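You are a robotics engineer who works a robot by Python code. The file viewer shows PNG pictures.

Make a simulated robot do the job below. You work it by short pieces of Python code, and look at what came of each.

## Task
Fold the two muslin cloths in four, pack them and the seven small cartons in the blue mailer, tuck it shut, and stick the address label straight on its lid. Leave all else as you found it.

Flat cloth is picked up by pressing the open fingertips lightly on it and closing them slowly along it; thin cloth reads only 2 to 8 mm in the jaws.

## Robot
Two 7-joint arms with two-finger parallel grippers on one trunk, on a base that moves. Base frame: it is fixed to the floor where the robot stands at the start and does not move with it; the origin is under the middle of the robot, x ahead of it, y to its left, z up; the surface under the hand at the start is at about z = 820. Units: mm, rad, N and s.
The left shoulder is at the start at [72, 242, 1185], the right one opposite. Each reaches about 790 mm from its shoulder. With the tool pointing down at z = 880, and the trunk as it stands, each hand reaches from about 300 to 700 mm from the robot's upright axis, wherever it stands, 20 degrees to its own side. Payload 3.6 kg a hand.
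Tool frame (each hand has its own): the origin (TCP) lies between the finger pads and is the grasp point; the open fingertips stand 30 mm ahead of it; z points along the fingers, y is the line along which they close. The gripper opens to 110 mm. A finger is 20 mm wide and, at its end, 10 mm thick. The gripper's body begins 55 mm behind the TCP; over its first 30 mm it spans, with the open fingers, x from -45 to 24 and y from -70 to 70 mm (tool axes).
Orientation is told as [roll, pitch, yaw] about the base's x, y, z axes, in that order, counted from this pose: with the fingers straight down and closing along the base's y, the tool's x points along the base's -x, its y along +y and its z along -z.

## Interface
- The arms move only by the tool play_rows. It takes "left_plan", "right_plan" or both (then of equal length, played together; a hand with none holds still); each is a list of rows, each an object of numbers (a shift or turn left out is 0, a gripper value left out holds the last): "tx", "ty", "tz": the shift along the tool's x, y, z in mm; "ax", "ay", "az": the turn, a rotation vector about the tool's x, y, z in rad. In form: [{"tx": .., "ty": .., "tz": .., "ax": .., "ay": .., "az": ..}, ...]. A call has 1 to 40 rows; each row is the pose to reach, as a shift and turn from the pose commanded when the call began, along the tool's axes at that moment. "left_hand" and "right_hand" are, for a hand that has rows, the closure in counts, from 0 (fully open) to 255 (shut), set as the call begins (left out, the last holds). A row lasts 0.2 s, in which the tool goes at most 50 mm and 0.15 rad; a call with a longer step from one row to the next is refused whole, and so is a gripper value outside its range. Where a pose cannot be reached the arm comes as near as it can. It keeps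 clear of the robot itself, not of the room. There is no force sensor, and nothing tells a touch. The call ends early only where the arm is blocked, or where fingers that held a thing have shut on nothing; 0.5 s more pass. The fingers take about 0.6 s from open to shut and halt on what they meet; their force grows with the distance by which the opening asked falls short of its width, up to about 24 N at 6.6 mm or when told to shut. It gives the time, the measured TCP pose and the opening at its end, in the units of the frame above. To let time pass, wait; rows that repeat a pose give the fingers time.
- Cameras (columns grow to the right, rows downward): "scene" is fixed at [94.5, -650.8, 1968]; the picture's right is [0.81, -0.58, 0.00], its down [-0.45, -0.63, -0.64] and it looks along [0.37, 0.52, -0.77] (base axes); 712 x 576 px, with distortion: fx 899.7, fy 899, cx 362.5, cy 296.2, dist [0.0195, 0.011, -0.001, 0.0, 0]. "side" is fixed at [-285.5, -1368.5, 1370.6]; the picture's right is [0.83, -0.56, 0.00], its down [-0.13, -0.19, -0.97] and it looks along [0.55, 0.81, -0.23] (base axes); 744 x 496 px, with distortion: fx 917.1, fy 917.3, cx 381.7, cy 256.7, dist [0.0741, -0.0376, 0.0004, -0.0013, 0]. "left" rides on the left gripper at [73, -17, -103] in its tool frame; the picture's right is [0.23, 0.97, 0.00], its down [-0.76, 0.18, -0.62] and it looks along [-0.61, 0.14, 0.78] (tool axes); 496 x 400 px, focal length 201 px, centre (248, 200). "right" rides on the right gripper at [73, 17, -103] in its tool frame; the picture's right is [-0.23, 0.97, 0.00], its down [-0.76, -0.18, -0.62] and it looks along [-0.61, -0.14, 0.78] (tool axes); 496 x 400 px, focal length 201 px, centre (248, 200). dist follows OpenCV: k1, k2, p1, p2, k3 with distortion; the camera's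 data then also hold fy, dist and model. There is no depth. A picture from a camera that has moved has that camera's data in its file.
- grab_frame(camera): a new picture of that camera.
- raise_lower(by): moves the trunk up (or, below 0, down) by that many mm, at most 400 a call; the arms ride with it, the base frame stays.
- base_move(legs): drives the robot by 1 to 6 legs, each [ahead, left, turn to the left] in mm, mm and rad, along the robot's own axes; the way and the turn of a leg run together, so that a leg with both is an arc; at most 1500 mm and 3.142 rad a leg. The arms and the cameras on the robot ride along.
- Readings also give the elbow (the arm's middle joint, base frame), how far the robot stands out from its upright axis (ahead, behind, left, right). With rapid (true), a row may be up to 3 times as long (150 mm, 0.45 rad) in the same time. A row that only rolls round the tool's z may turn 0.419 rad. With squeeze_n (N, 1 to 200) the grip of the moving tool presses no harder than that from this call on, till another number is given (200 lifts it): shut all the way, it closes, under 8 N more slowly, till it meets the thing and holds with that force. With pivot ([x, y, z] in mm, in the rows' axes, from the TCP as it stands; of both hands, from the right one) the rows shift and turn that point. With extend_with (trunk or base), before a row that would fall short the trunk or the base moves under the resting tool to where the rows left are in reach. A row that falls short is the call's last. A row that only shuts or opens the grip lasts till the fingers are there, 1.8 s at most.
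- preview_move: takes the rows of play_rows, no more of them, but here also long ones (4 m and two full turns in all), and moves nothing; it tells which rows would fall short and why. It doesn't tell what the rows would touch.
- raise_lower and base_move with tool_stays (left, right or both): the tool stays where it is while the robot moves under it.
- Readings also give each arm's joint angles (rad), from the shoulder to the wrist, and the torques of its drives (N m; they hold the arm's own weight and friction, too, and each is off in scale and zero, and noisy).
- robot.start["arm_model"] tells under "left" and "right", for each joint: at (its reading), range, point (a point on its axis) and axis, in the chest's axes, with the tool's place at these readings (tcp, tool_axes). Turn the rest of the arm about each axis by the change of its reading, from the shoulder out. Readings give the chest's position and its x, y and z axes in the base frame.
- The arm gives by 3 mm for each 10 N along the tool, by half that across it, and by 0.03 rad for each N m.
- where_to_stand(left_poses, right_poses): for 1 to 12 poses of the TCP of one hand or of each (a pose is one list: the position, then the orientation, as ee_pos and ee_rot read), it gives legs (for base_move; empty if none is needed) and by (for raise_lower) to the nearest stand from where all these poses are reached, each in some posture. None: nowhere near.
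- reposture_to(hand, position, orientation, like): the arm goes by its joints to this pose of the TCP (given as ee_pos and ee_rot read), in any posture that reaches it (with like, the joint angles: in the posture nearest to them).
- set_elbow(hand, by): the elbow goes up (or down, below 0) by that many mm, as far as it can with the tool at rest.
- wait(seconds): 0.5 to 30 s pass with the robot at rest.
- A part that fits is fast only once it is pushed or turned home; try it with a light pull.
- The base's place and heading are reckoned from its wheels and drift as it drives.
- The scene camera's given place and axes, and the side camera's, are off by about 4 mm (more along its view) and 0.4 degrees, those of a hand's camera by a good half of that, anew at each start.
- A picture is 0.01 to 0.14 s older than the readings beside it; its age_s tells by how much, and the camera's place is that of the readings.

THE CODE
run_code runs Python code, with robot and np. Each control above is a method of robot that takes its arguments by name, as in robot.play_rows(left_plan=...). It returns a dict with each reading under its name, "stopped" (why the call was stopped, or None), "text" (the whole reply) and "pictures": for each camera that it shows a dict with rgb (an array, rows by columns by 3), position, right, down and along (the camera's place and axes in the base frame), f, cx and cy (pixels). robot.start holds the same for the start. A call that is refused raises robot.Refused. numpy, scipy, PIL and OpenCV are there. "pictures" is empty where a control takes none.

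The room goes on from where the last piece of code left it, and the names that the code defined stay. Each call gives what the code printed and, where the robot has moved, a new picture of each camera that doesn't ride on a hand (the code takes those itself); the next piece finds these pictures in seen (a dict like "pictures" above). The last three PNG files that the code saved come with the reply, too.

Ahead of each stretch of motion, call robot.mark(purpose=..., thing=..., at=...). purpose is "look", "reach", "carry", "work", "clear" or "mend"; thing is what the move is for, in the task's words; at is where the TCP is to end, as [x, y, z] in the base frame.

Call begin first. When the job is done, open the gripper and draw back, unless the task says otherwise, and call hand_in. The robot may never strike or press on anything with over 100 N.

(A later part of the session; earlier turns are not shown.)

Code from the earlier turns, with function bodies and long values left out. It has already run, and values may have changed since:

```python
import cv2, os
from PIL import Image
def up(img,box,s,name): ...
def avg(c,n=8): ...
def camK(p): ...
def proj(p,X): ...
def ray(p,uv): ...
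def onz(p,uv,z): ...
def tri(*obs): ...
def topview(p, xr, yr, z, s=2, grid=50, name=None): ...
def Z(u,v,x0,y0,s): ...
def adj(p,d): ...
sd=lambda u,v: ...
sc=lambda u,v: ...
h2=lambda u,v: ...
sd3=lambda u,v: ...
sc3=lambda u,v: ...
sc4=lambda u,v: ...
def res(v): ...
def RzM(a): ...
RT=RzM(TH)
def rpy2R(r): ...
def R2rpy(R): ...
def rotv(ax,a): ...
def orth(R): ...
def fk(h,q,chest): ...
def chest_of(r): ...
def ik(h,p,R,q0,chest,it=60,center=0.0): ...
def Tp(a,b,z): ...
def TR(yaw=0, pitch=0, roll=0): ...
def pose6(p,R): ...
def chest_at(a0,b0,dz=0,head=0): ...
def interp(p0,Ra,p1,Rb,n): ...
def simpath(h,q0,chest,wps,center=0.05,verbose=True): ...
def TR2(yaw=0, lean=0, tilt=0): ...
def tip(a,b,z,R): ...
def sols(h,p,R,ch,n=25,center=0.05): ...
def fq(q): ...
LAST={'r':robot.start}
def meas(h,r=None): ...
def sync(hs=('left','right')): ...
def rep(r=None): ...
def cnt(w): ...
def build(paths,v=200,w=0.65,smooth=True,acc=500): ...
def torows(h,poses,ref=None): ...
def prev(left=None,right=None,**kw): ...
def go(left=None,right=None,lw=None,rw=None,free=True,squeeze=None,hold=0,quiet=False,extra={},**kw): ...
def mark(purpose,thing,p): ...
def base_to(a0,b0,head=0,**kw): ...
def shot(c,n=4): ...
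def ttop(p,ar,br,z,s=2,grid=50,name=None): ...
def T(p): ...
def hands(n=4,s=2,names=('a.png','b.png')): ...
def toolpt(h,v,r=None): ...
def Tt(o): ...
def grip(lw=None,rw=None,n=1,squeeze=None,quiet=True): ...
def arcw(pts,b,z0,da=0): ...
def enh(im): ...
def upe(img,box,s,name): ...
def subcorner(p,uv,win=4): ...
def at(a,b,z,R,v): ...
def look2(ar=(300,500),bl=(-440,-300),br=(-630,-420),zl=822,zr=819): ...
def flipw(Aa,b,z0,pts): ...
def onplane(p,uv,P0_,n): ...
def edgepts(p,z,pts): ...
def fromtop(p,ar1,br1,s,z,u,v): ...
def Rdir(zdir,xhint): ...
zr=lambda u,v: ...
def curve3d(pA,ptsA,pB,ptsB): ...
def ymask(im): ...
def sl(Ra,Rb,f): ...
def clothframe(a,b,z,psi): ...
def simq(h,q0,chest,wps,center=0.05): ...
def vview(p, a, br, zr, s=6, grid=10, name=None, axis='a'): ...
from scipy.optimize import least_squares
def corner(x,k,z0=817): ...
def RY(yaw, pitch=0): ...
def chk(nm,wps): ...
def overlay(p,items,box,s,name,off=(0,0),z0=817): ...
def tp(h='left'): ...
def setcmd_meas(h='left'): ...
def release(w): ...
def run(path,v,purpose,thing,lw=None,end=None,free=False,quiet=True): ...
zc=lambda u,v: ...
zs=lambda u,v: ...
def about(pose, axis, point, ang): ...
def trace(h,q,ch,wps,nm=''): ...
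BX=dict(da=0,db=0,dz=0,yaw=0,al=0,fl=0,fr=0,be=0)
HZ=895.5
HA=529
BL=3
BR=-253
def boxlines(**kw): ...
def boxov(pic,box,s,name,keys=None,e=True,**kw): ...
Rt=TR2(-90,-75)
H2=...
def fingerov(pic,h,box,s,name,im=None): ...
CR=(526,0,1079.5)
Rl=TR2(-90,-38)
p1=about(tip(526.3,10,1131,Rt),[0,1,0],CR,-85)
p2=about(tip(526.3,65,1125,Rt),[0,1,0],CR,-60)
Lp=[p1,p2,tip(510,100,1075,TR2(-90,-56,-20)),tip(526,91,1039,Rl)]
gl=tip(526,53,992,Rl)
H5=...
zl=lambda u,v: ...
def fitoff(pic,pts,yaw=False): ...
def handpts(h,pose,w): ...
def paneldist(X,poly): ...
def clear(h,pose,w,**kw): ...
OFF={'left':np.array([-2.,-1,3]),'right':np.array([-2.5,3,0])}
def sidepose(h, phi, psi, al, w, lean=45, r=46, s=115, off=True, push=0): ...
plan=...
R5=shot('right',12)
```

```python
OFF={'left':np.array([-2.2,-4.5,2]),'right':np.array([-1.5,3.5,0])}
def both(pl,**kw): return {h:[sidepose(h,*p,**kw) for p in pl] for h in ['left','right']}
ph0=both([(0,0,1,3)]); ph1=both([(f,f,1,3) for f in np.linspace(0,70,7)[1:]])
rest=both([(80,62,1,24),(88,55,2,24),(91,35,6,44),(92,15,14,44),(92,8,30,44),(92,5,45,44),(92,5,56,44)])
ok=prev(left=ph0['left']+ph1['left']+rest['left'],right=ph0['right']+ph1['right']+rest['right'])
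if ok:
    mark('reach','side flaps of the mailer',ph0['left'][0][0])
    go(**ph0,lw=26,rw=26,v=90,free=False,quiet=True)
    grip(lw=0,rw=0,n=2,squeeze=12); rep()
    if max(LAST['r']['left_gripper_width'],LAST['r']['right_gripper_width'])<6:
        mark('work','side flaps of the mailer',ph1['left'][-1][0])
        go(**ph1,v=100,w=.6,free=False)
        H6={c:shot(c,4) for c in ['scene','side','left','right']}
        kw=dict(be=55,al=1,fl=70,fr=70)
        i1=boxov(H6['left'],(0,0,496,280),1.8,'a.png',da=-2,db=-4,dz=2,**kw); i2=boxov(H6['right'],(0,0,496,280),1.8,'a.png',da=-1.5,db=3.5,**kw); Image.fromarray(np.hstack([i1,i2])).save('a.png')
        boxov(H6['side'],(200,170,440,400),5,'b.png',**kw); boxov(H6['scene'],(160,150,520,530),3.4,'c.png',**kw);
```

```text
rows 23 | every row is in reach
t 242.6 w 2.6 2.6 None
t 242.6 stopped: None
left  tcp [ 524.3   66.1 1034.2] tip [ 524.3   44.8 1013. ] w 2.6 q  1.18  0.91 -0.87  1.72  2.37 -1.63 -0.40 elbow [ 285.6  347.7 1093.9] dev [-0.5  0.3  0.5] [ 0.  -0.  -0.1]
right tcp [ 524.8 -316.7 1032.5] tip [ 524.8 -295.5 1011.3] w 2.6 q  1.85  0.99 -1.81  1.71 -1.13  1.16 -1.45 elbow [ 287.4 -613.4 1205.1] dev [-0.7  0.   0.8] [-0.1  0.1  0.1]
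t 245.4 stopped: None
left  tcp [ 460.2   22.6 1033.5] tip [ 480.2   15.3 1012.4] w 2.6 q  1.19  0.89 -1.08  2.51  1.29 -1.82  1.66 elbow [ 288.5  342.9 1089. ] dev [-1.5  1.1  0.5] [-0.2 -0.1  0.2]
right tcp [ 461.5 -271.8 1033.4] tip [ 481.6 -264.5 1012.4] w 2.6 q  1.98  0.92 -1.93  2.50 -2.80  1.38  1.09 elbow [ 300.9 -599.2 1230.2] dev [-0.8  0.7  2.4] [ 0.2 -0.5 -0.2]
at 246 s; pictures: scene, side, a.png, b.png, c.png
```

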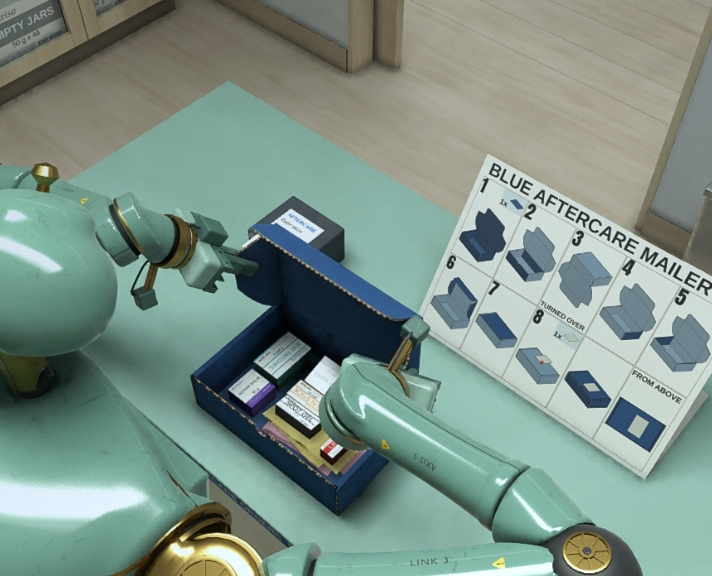

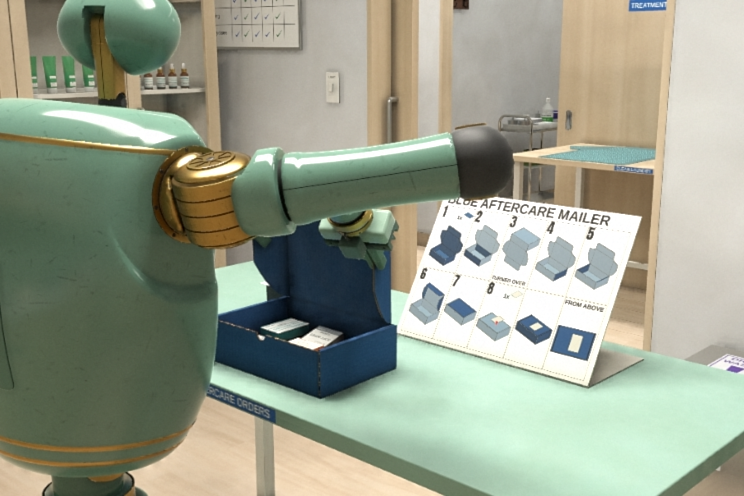

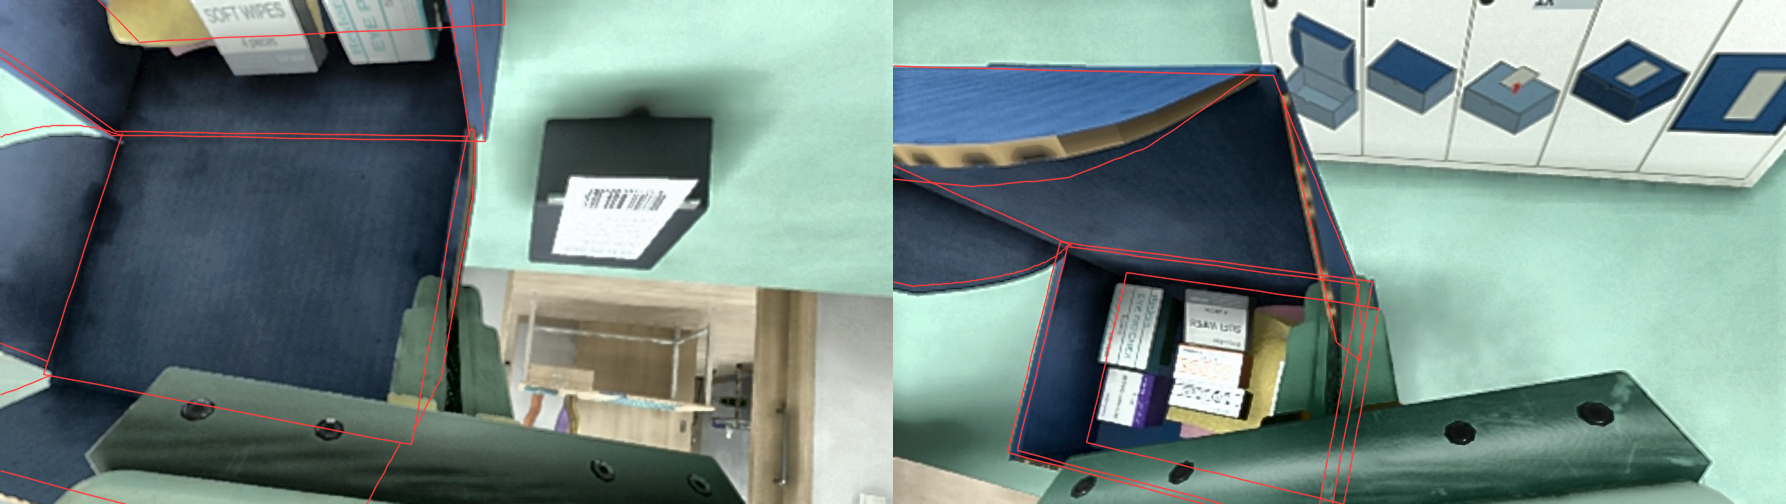

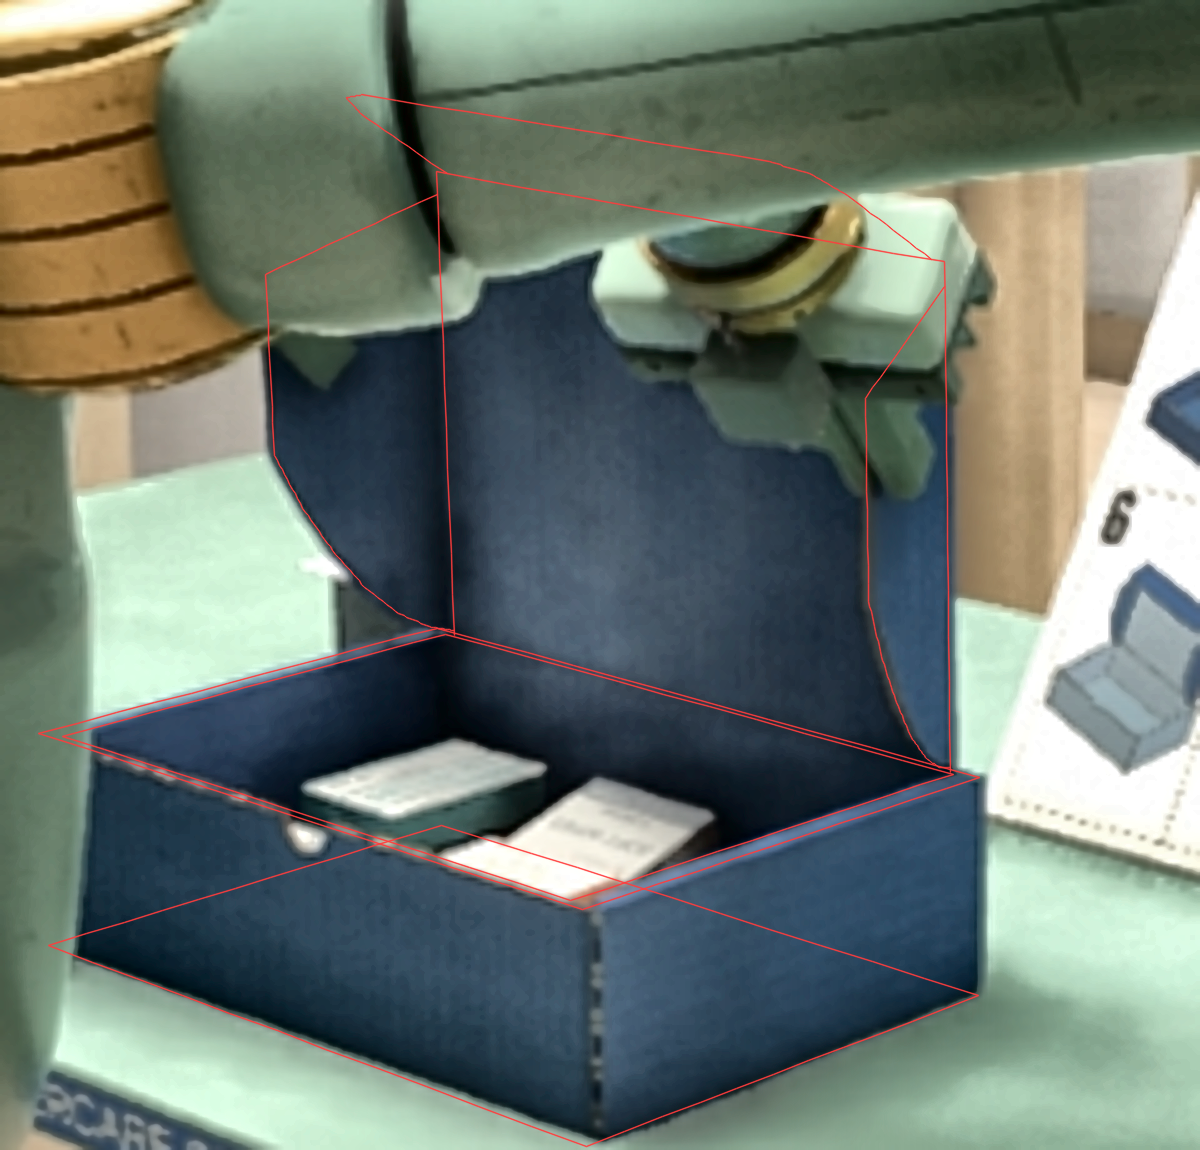

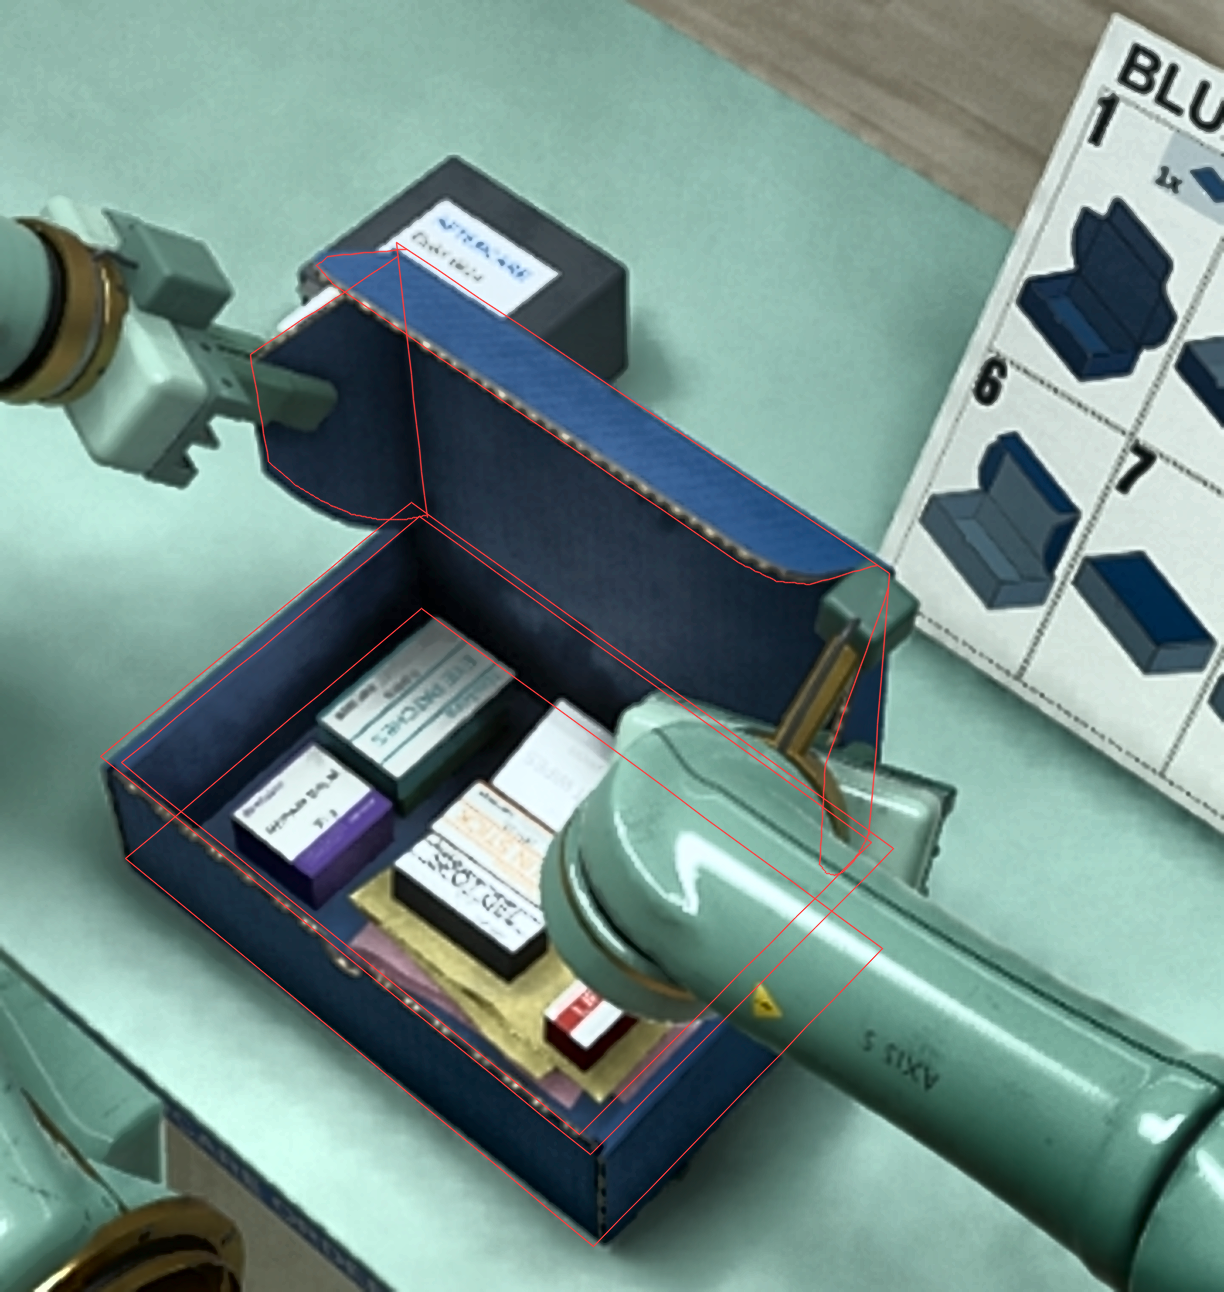

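```python
def fitbox(obsl,free=('da','db','yaw'),**kw):
    def f(x):
        L=boxlines(**{**kw,**dict(zip(free,x))})
        return np.concatenate([proj(p,L[k][i]@RT.T)[0]-np.array(uv) for p,k,i,uv in obsl])
    x0=[{**BX,**kw}[k] for k in free]; s=least_squares(f,x0)
    print({k:round(v,1) for k,v in zip(free,s.x)},'res',np.round(np.abs(s.fun).max(),2)); return dict(zip(free,s.x))
zc=lambda u,v: Z(u,v,160,150,3.4); zs=lambda u,v: Z(u,v,200,170,5)
b=fitbox([(H6['scene'],'rim',0,zc(106,766)),(H6['scene'],'rim',3,zc(602,1151)),(H6['scene'],'foot',3,zc(605,1245)),(H6['side'],'rim',3,zs(599,908)),(H6['side'],'foot',3,zs(602,1142)),(H6['side'],'rim',2,zs(984,775)),(H6['side'],'foot',2,zs(981,995))])
BX.update(b)
kw=dict(be=55,al=1,fl=70,fr=70)
boxov(H6['left'],(0,0,400,260),3.5,'a.png',da=BX['da']-2,db=BX['db']-2,dz=2,**kw); boxov(H6['right'],(0,0,400,280),3.5,'b.png',da=BX['da']-1.5,db=BX['db']+3.5,**kw);
```

```text
{'da': np.float64(0.9), 'db': np.float64(-1.5), 'yaw': np.float64(1.2)} res 1.09
at 246 s; pictures: a.png, b.png
```

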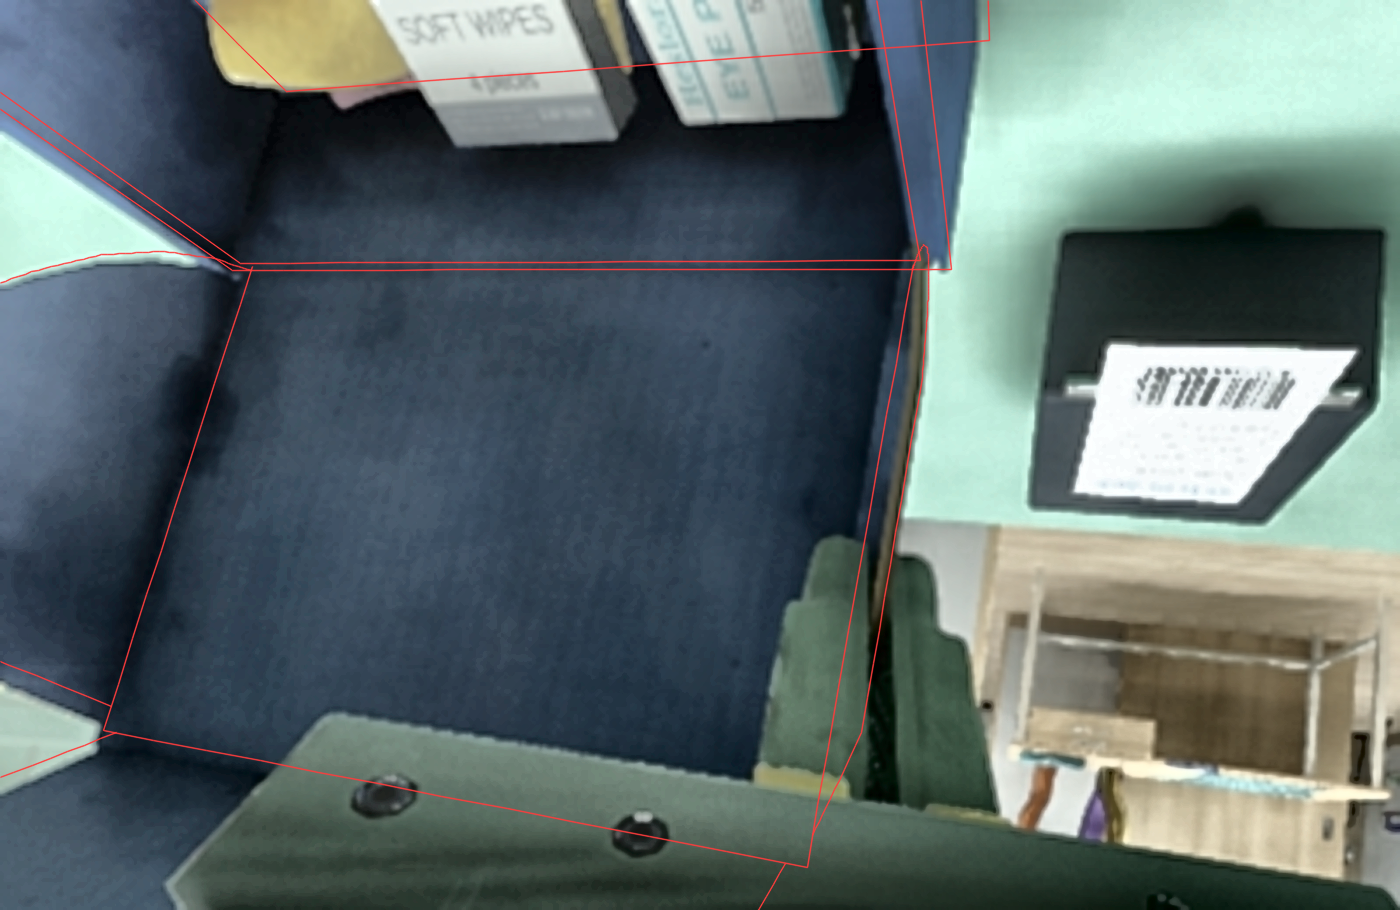

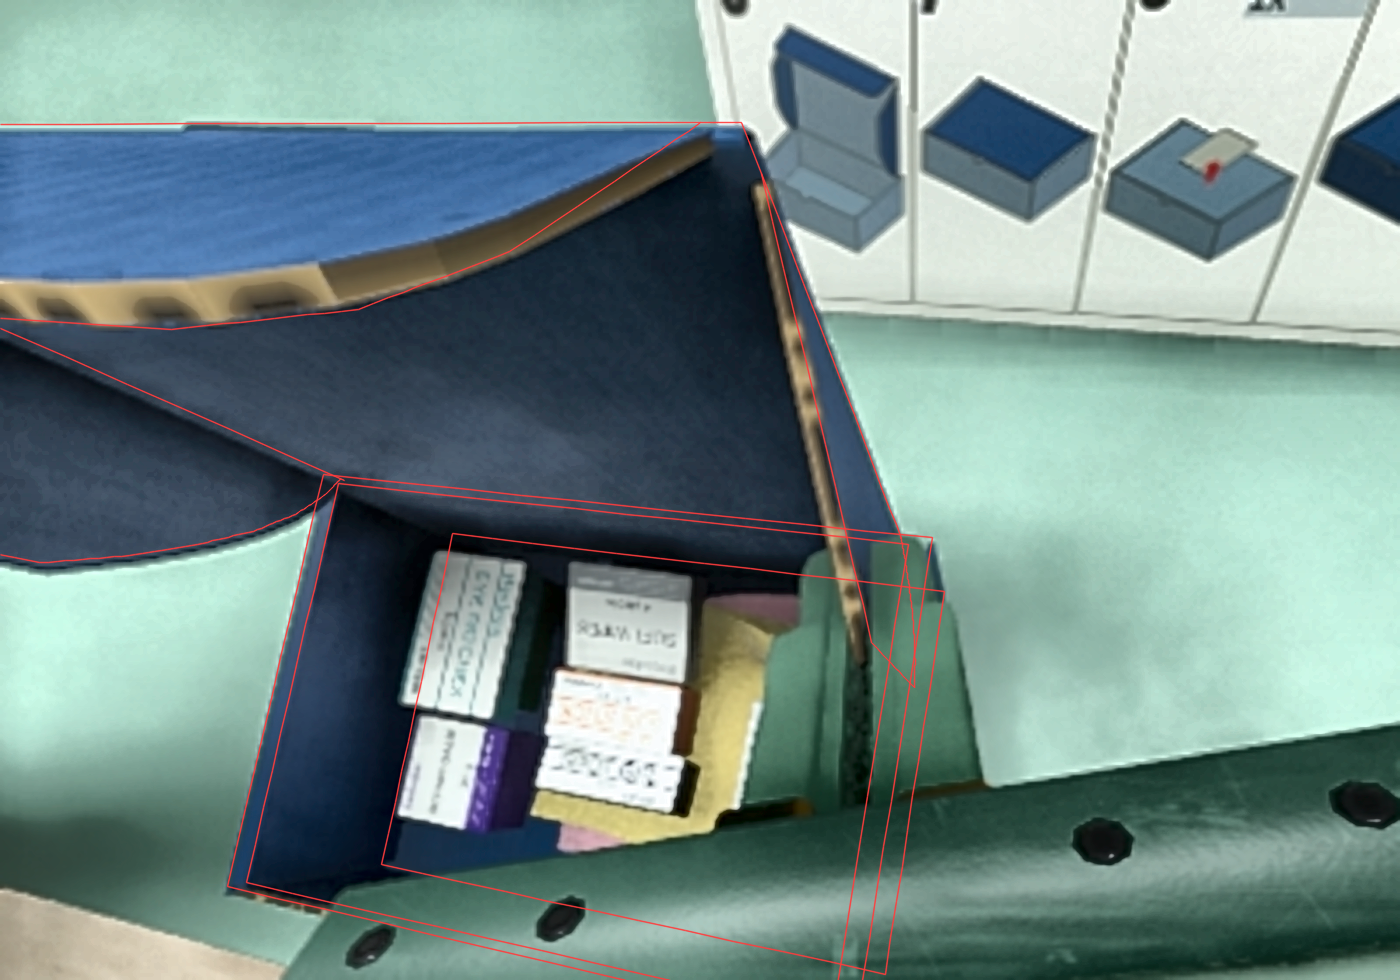

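```python
def boxT(X):
    c=np.array([437.5,-125,0]); return (np.array(X,float)-c)@RzM(np.radians(BX['yaw'])).T+c+[BX['da'],BX['db'],0]
def sidepose2(h,phi,psi,al,w,lean=45,r=46,s=115,off=True):
    sg=1 if h=='left' else -1; b0=BL if h=='left' else BR; a=np.radians(al); f=np.radians(phi); Rb=RzM(np.radians(BX['yaw']))
    u=np.array([-np.sin(a),0,np.cos(a)]); n=np.array([-np.cos(a),0,-np.sin(a)]); ob=np.array([0,sg,0.])
    rad=ob*np.cos(f)+n*np.sin(f); nout=ob*np.sin(f)-n*np.cos(f)
    Q=boxT(np.array([HA,b0,HZ])+u*s+rad*r+nout*1.5)
    R=RT@RzM(np.radians(sg*psi+BX['yaw']))@RT.T@TR2(-90,-sg*lean)
    nn=Rb@nout; cs=[np.array([x,y,0.]) for x in(-9,9) for y in (0,7)]
    pen=max(-(RT.T@R@c)@nn for c in cs)
    return at(*(Q+nn*max(pen,0)+(OFF[h] if off else 0)),R,(0,w/2,30))
OFF={'left':np.array([-2.,-3,2]),'right':np.array([-2.5,3.5,0])}
def both(pl,**kw): return {h:[sidepose2(h,*p,**kw) for p in pl] for h in ['left','right']}
p2=both([(80,63,1,24),(88,56,2,24)]); p3=both([(91,38,5,44),(93,18,11,44),(93,10,19,44)])
p4=both([(93,7,32,44),(92,5,45,44),(91,5,56,44)])
for h in p2: print([np.round(T(p[0]+30*p[1][:,2])).tolist() for p in p2[h]+p3[h]+p4[h]])
if prev(left=p2['left']+p3['left']+p4['left'],right=p2['right']+p3['right']+p4['right']):
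    mark('work','side flaps of the mailer',p3['left'][-1][0])
    go(**p2,lw=24,rw=24,v=100,w=.6,free=False,quiet=True)
    go(**p3,lw=44,rw=44,v=90,w=.6,free=False)
    H7={c:shot(c,4) for c in ['scene','side','left','right']}
    kw=dict(be=55,al=19,fl=93,fr=93)
    i1=boxov(H7['left'],(50,0,400,280),2.6,'a.png',da=BX['da']-2,db=BX['db']-3,dz=2,**kw); i2=boxov(H7['right'],(50,0,400,280),2.6,'a.png',da=BX['da']-2.5,db=BX['db']+3.5,**kw); Image.fromarray(np.hstack([i1,i2])).save('a.png')
    boxov(H7['side'],(200,170,440,400),5,'b.png',**kw); boxov(H7['scene'],(160,150,520,530),3.4,'c.png',**kw);
```

```text
[[473.0, -0.0, 1012.0], [469.0, -4.0, 1011.0], [452.0, -9.0, 1008.0], [437.0, -3.0, 1002.0], [422.0, -0.0, 991.0], [403.0, 1.0, 970.0], [389.0, 2.0, 946.0], [382.0, 3.0, 924.0]]
[[478.0, -251.0, 1010.0], [473.0, -247.0, 1009.0], [457.0, -243.0, 1006.0], [442.0, -249.0, 1000.0], [427.0, -253.0, 989.0], [408.0, -255.0, 968.0], [394.0, -256.0, 944.0], [387.0, -257.0, 922.0]]
rows 12 | every row is in reach
t 249.1 stopped: None
left  tcp [ 415.6   20.8 1012.8] tip [420.   -0.  991.7] w 44.0 q  1.03  1.13 -0.94  2.30  1.93 -1.17 -0.04 elbow [ 225.1  388.2 1102. ] dev [-2.5  0.1  0.4] [-0.2 -0.2  0.3]
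right tcp [ 423.7 -273.9 1011.8] tip [ 427.1 -253.   990.6] w 44.2 q  1.98  1.14 -2.03  2.25 -1.40  0.72 -0.76 elbow [ 245.2 -640.4 1215.1] dev [-0.2 -0.1  1.4] [-0.   0.  -0.3]
at 249 s; pictures: scene, side, a.png, b.png, c.png
```

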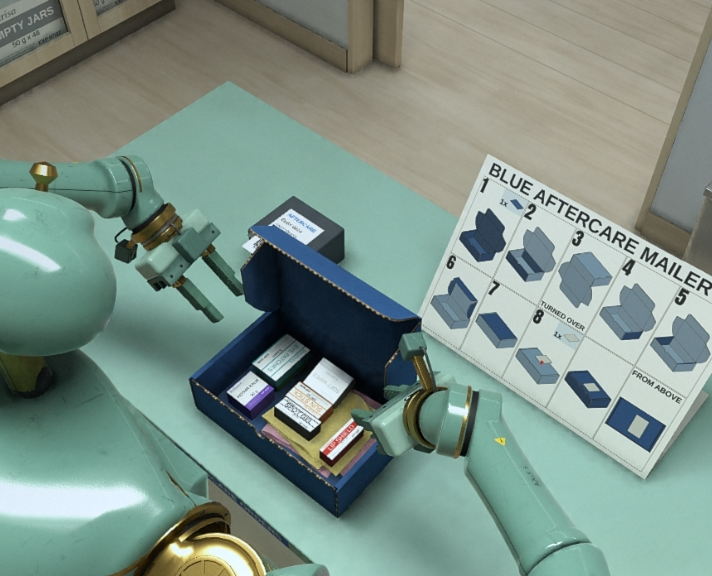

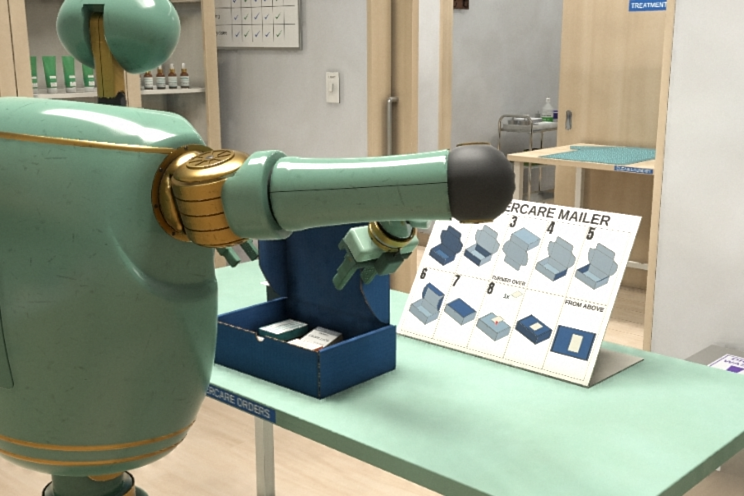

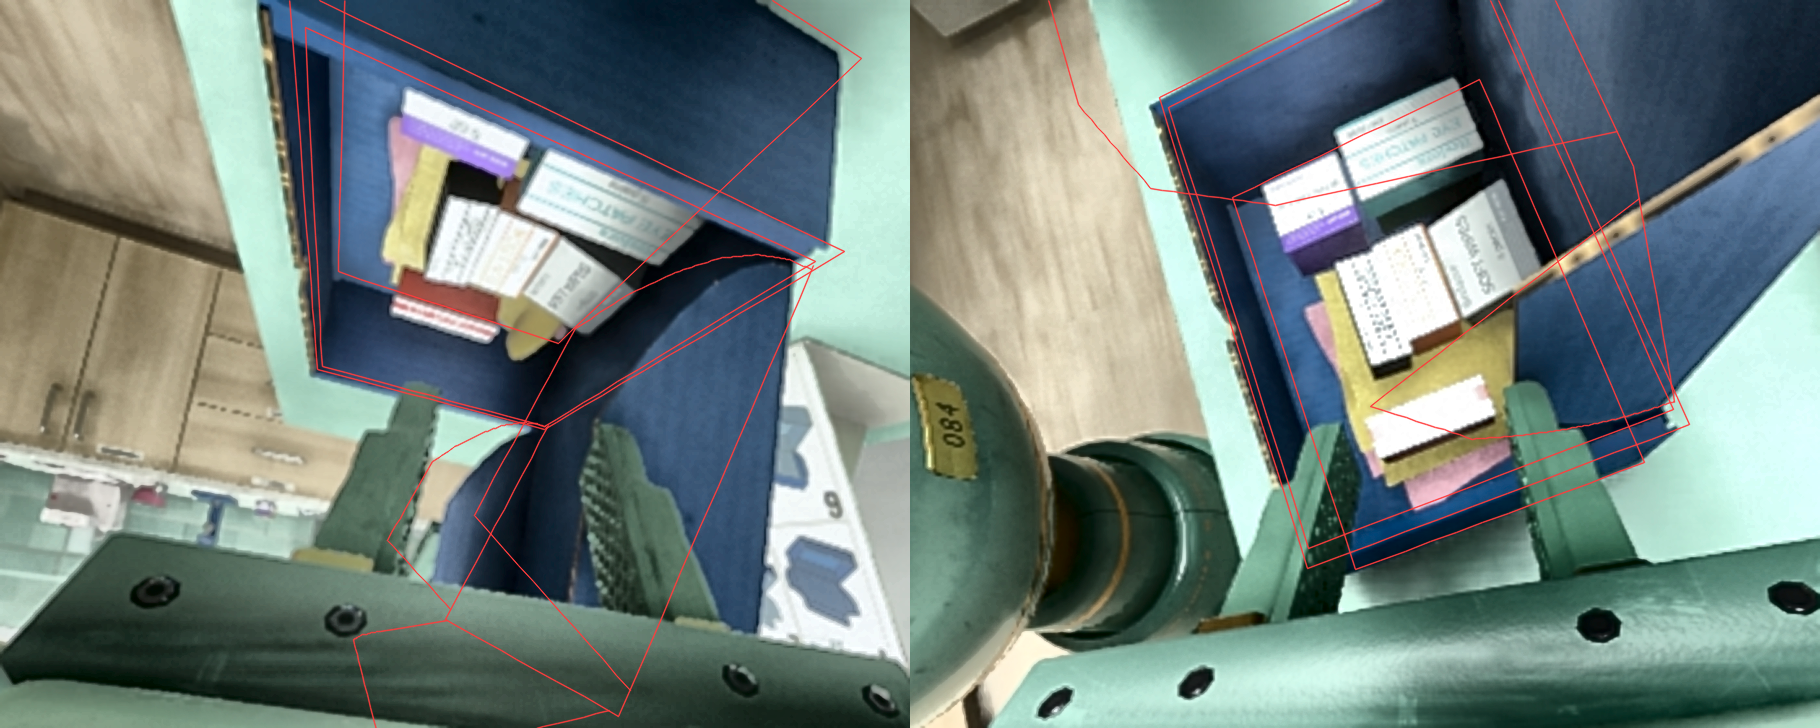

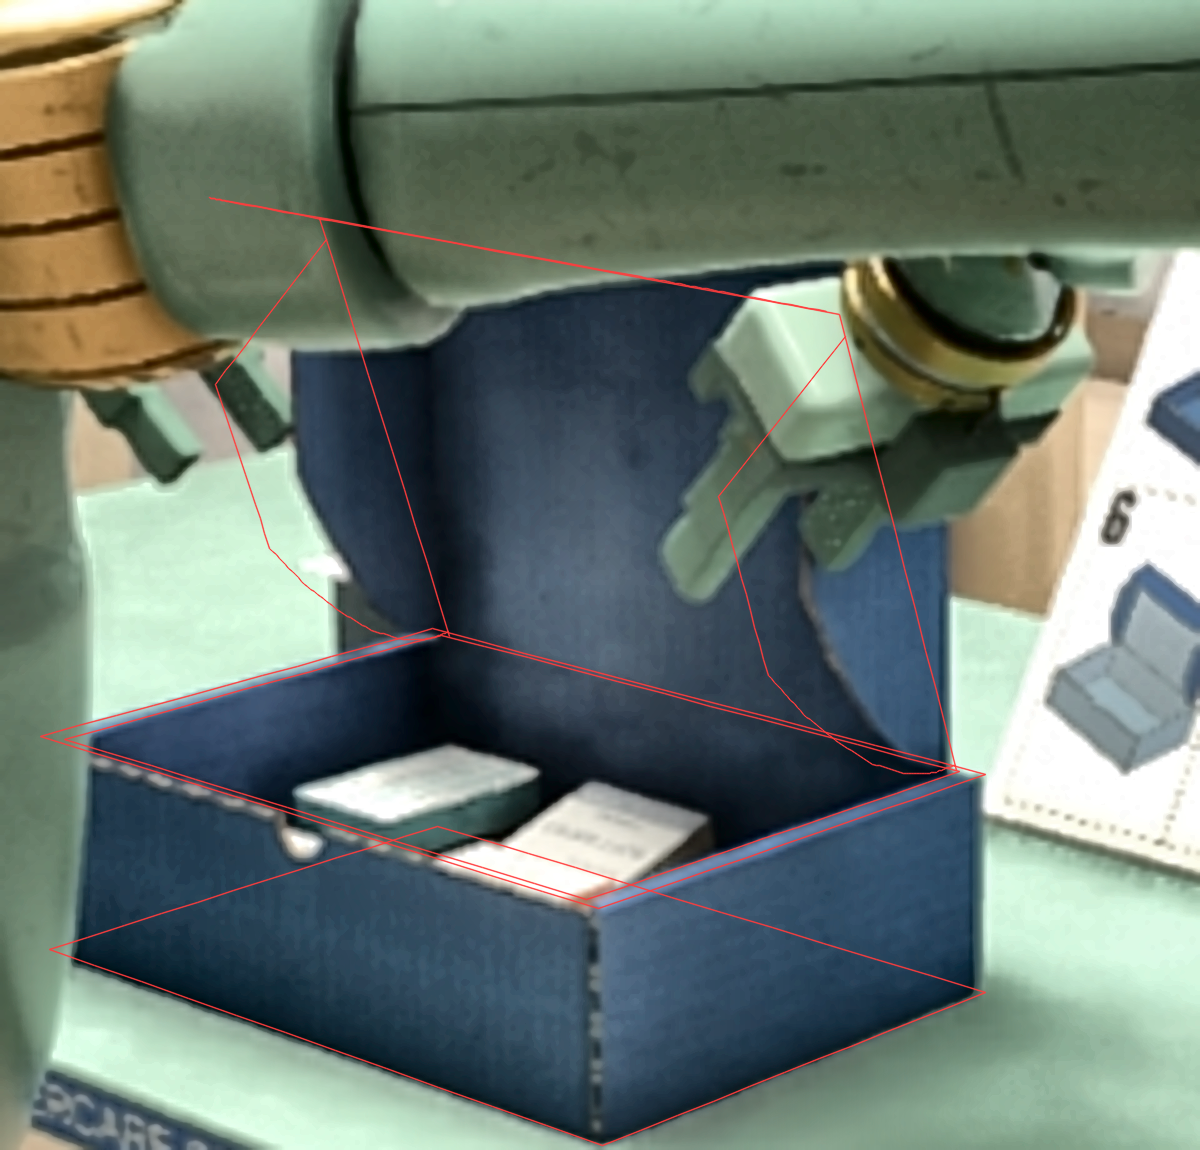

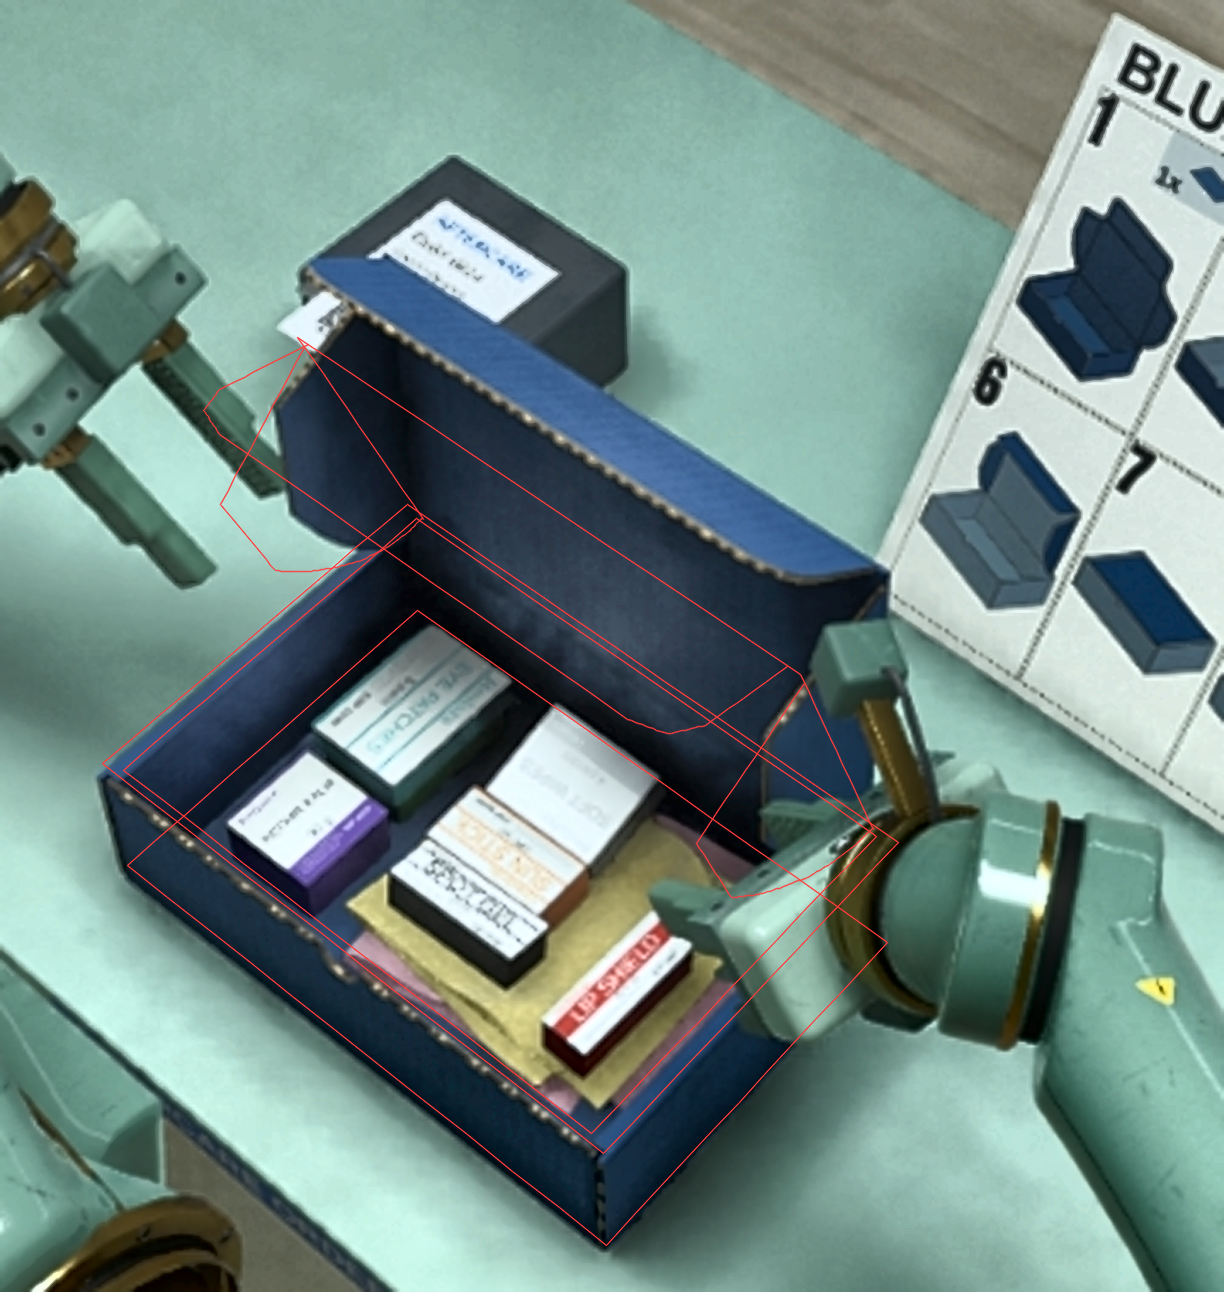

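```python
H7={c:shot(c,10) for c in ['scene','side','left','right']}
zc=lambda u,v: Z(u,v,160,150,3.4); zs=lambda u,v: Z(u,v,200,170,5); zl=lambda u,v: Z(u,v,50,0,2.6)
b=fitbox([(H7['scene'],'rim',0,zc(100,777)),(H7['scene'],'rim',3,zc(600,1155)),(H7['scene'],'foot',3,zc(604,1248)),(H7['side'],'rim',3,zs(594,912)),(H7['side'],'foot',3,zs(597,1144)),(H7['side'],'rim',2,zs(981,777)),(H7['side'],'foot',2,zs(978,996)),
 (H7['scene'],'lid',2,zc(889,571)),(H7['scene'],'fl',7,zc(276,405)),(H7['scene'],'fl',6,zc(290,510)),(H7['scene'],'fr',7,zc(763,742)),(H7['side'],'fl',6,zs(298,470)),(H7['side'],'fr',6,zs(802,605))],free=('da','db','yaw','al','fl','fr'),al=2,fl=95,fr=95)
BX.update({k:b[k] for k in('da','db','yaw')}); kw=dict(be=55,al=b['al'],fl=b['fl'],fr=b['fr'])
i1=boxov(H7['left'],(200,60,400,280),4.4,'a.png',da=BX['da']-2,db=BX['db']-3,dz=2,**kw); i2=boxov(H7['right'],(220,20,420,240),4.4,'a.png',da=BX['da']-2.5,db=BX['db']+3.5,**kw); Image.fromarray(np.hstack([i1,i2])).save('a.png')
i1=upe(H7['scene']['rgb'],(200,230,290,320),10,'b.png'); i2=upe(H7['side']['rgb'],(215,215,305,305),10,'b.png'); Image.fromarray(np.hstack([i1,i2])).save('b.png')
boxov(H7['scene'],(160,150,520,530),3.4,'c.png',**kw);
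```

```text
{'da': np.float64(-2.3), 'db': np.float64(-1.9), 'yaw': np.float64(1.6), 'al': np.float64(1.9), 'fl': np.float64(91.2), 'fr': np.float64(91.9)} res 2.17
at 249 s; pictures: a.png, b.png, c.png
```

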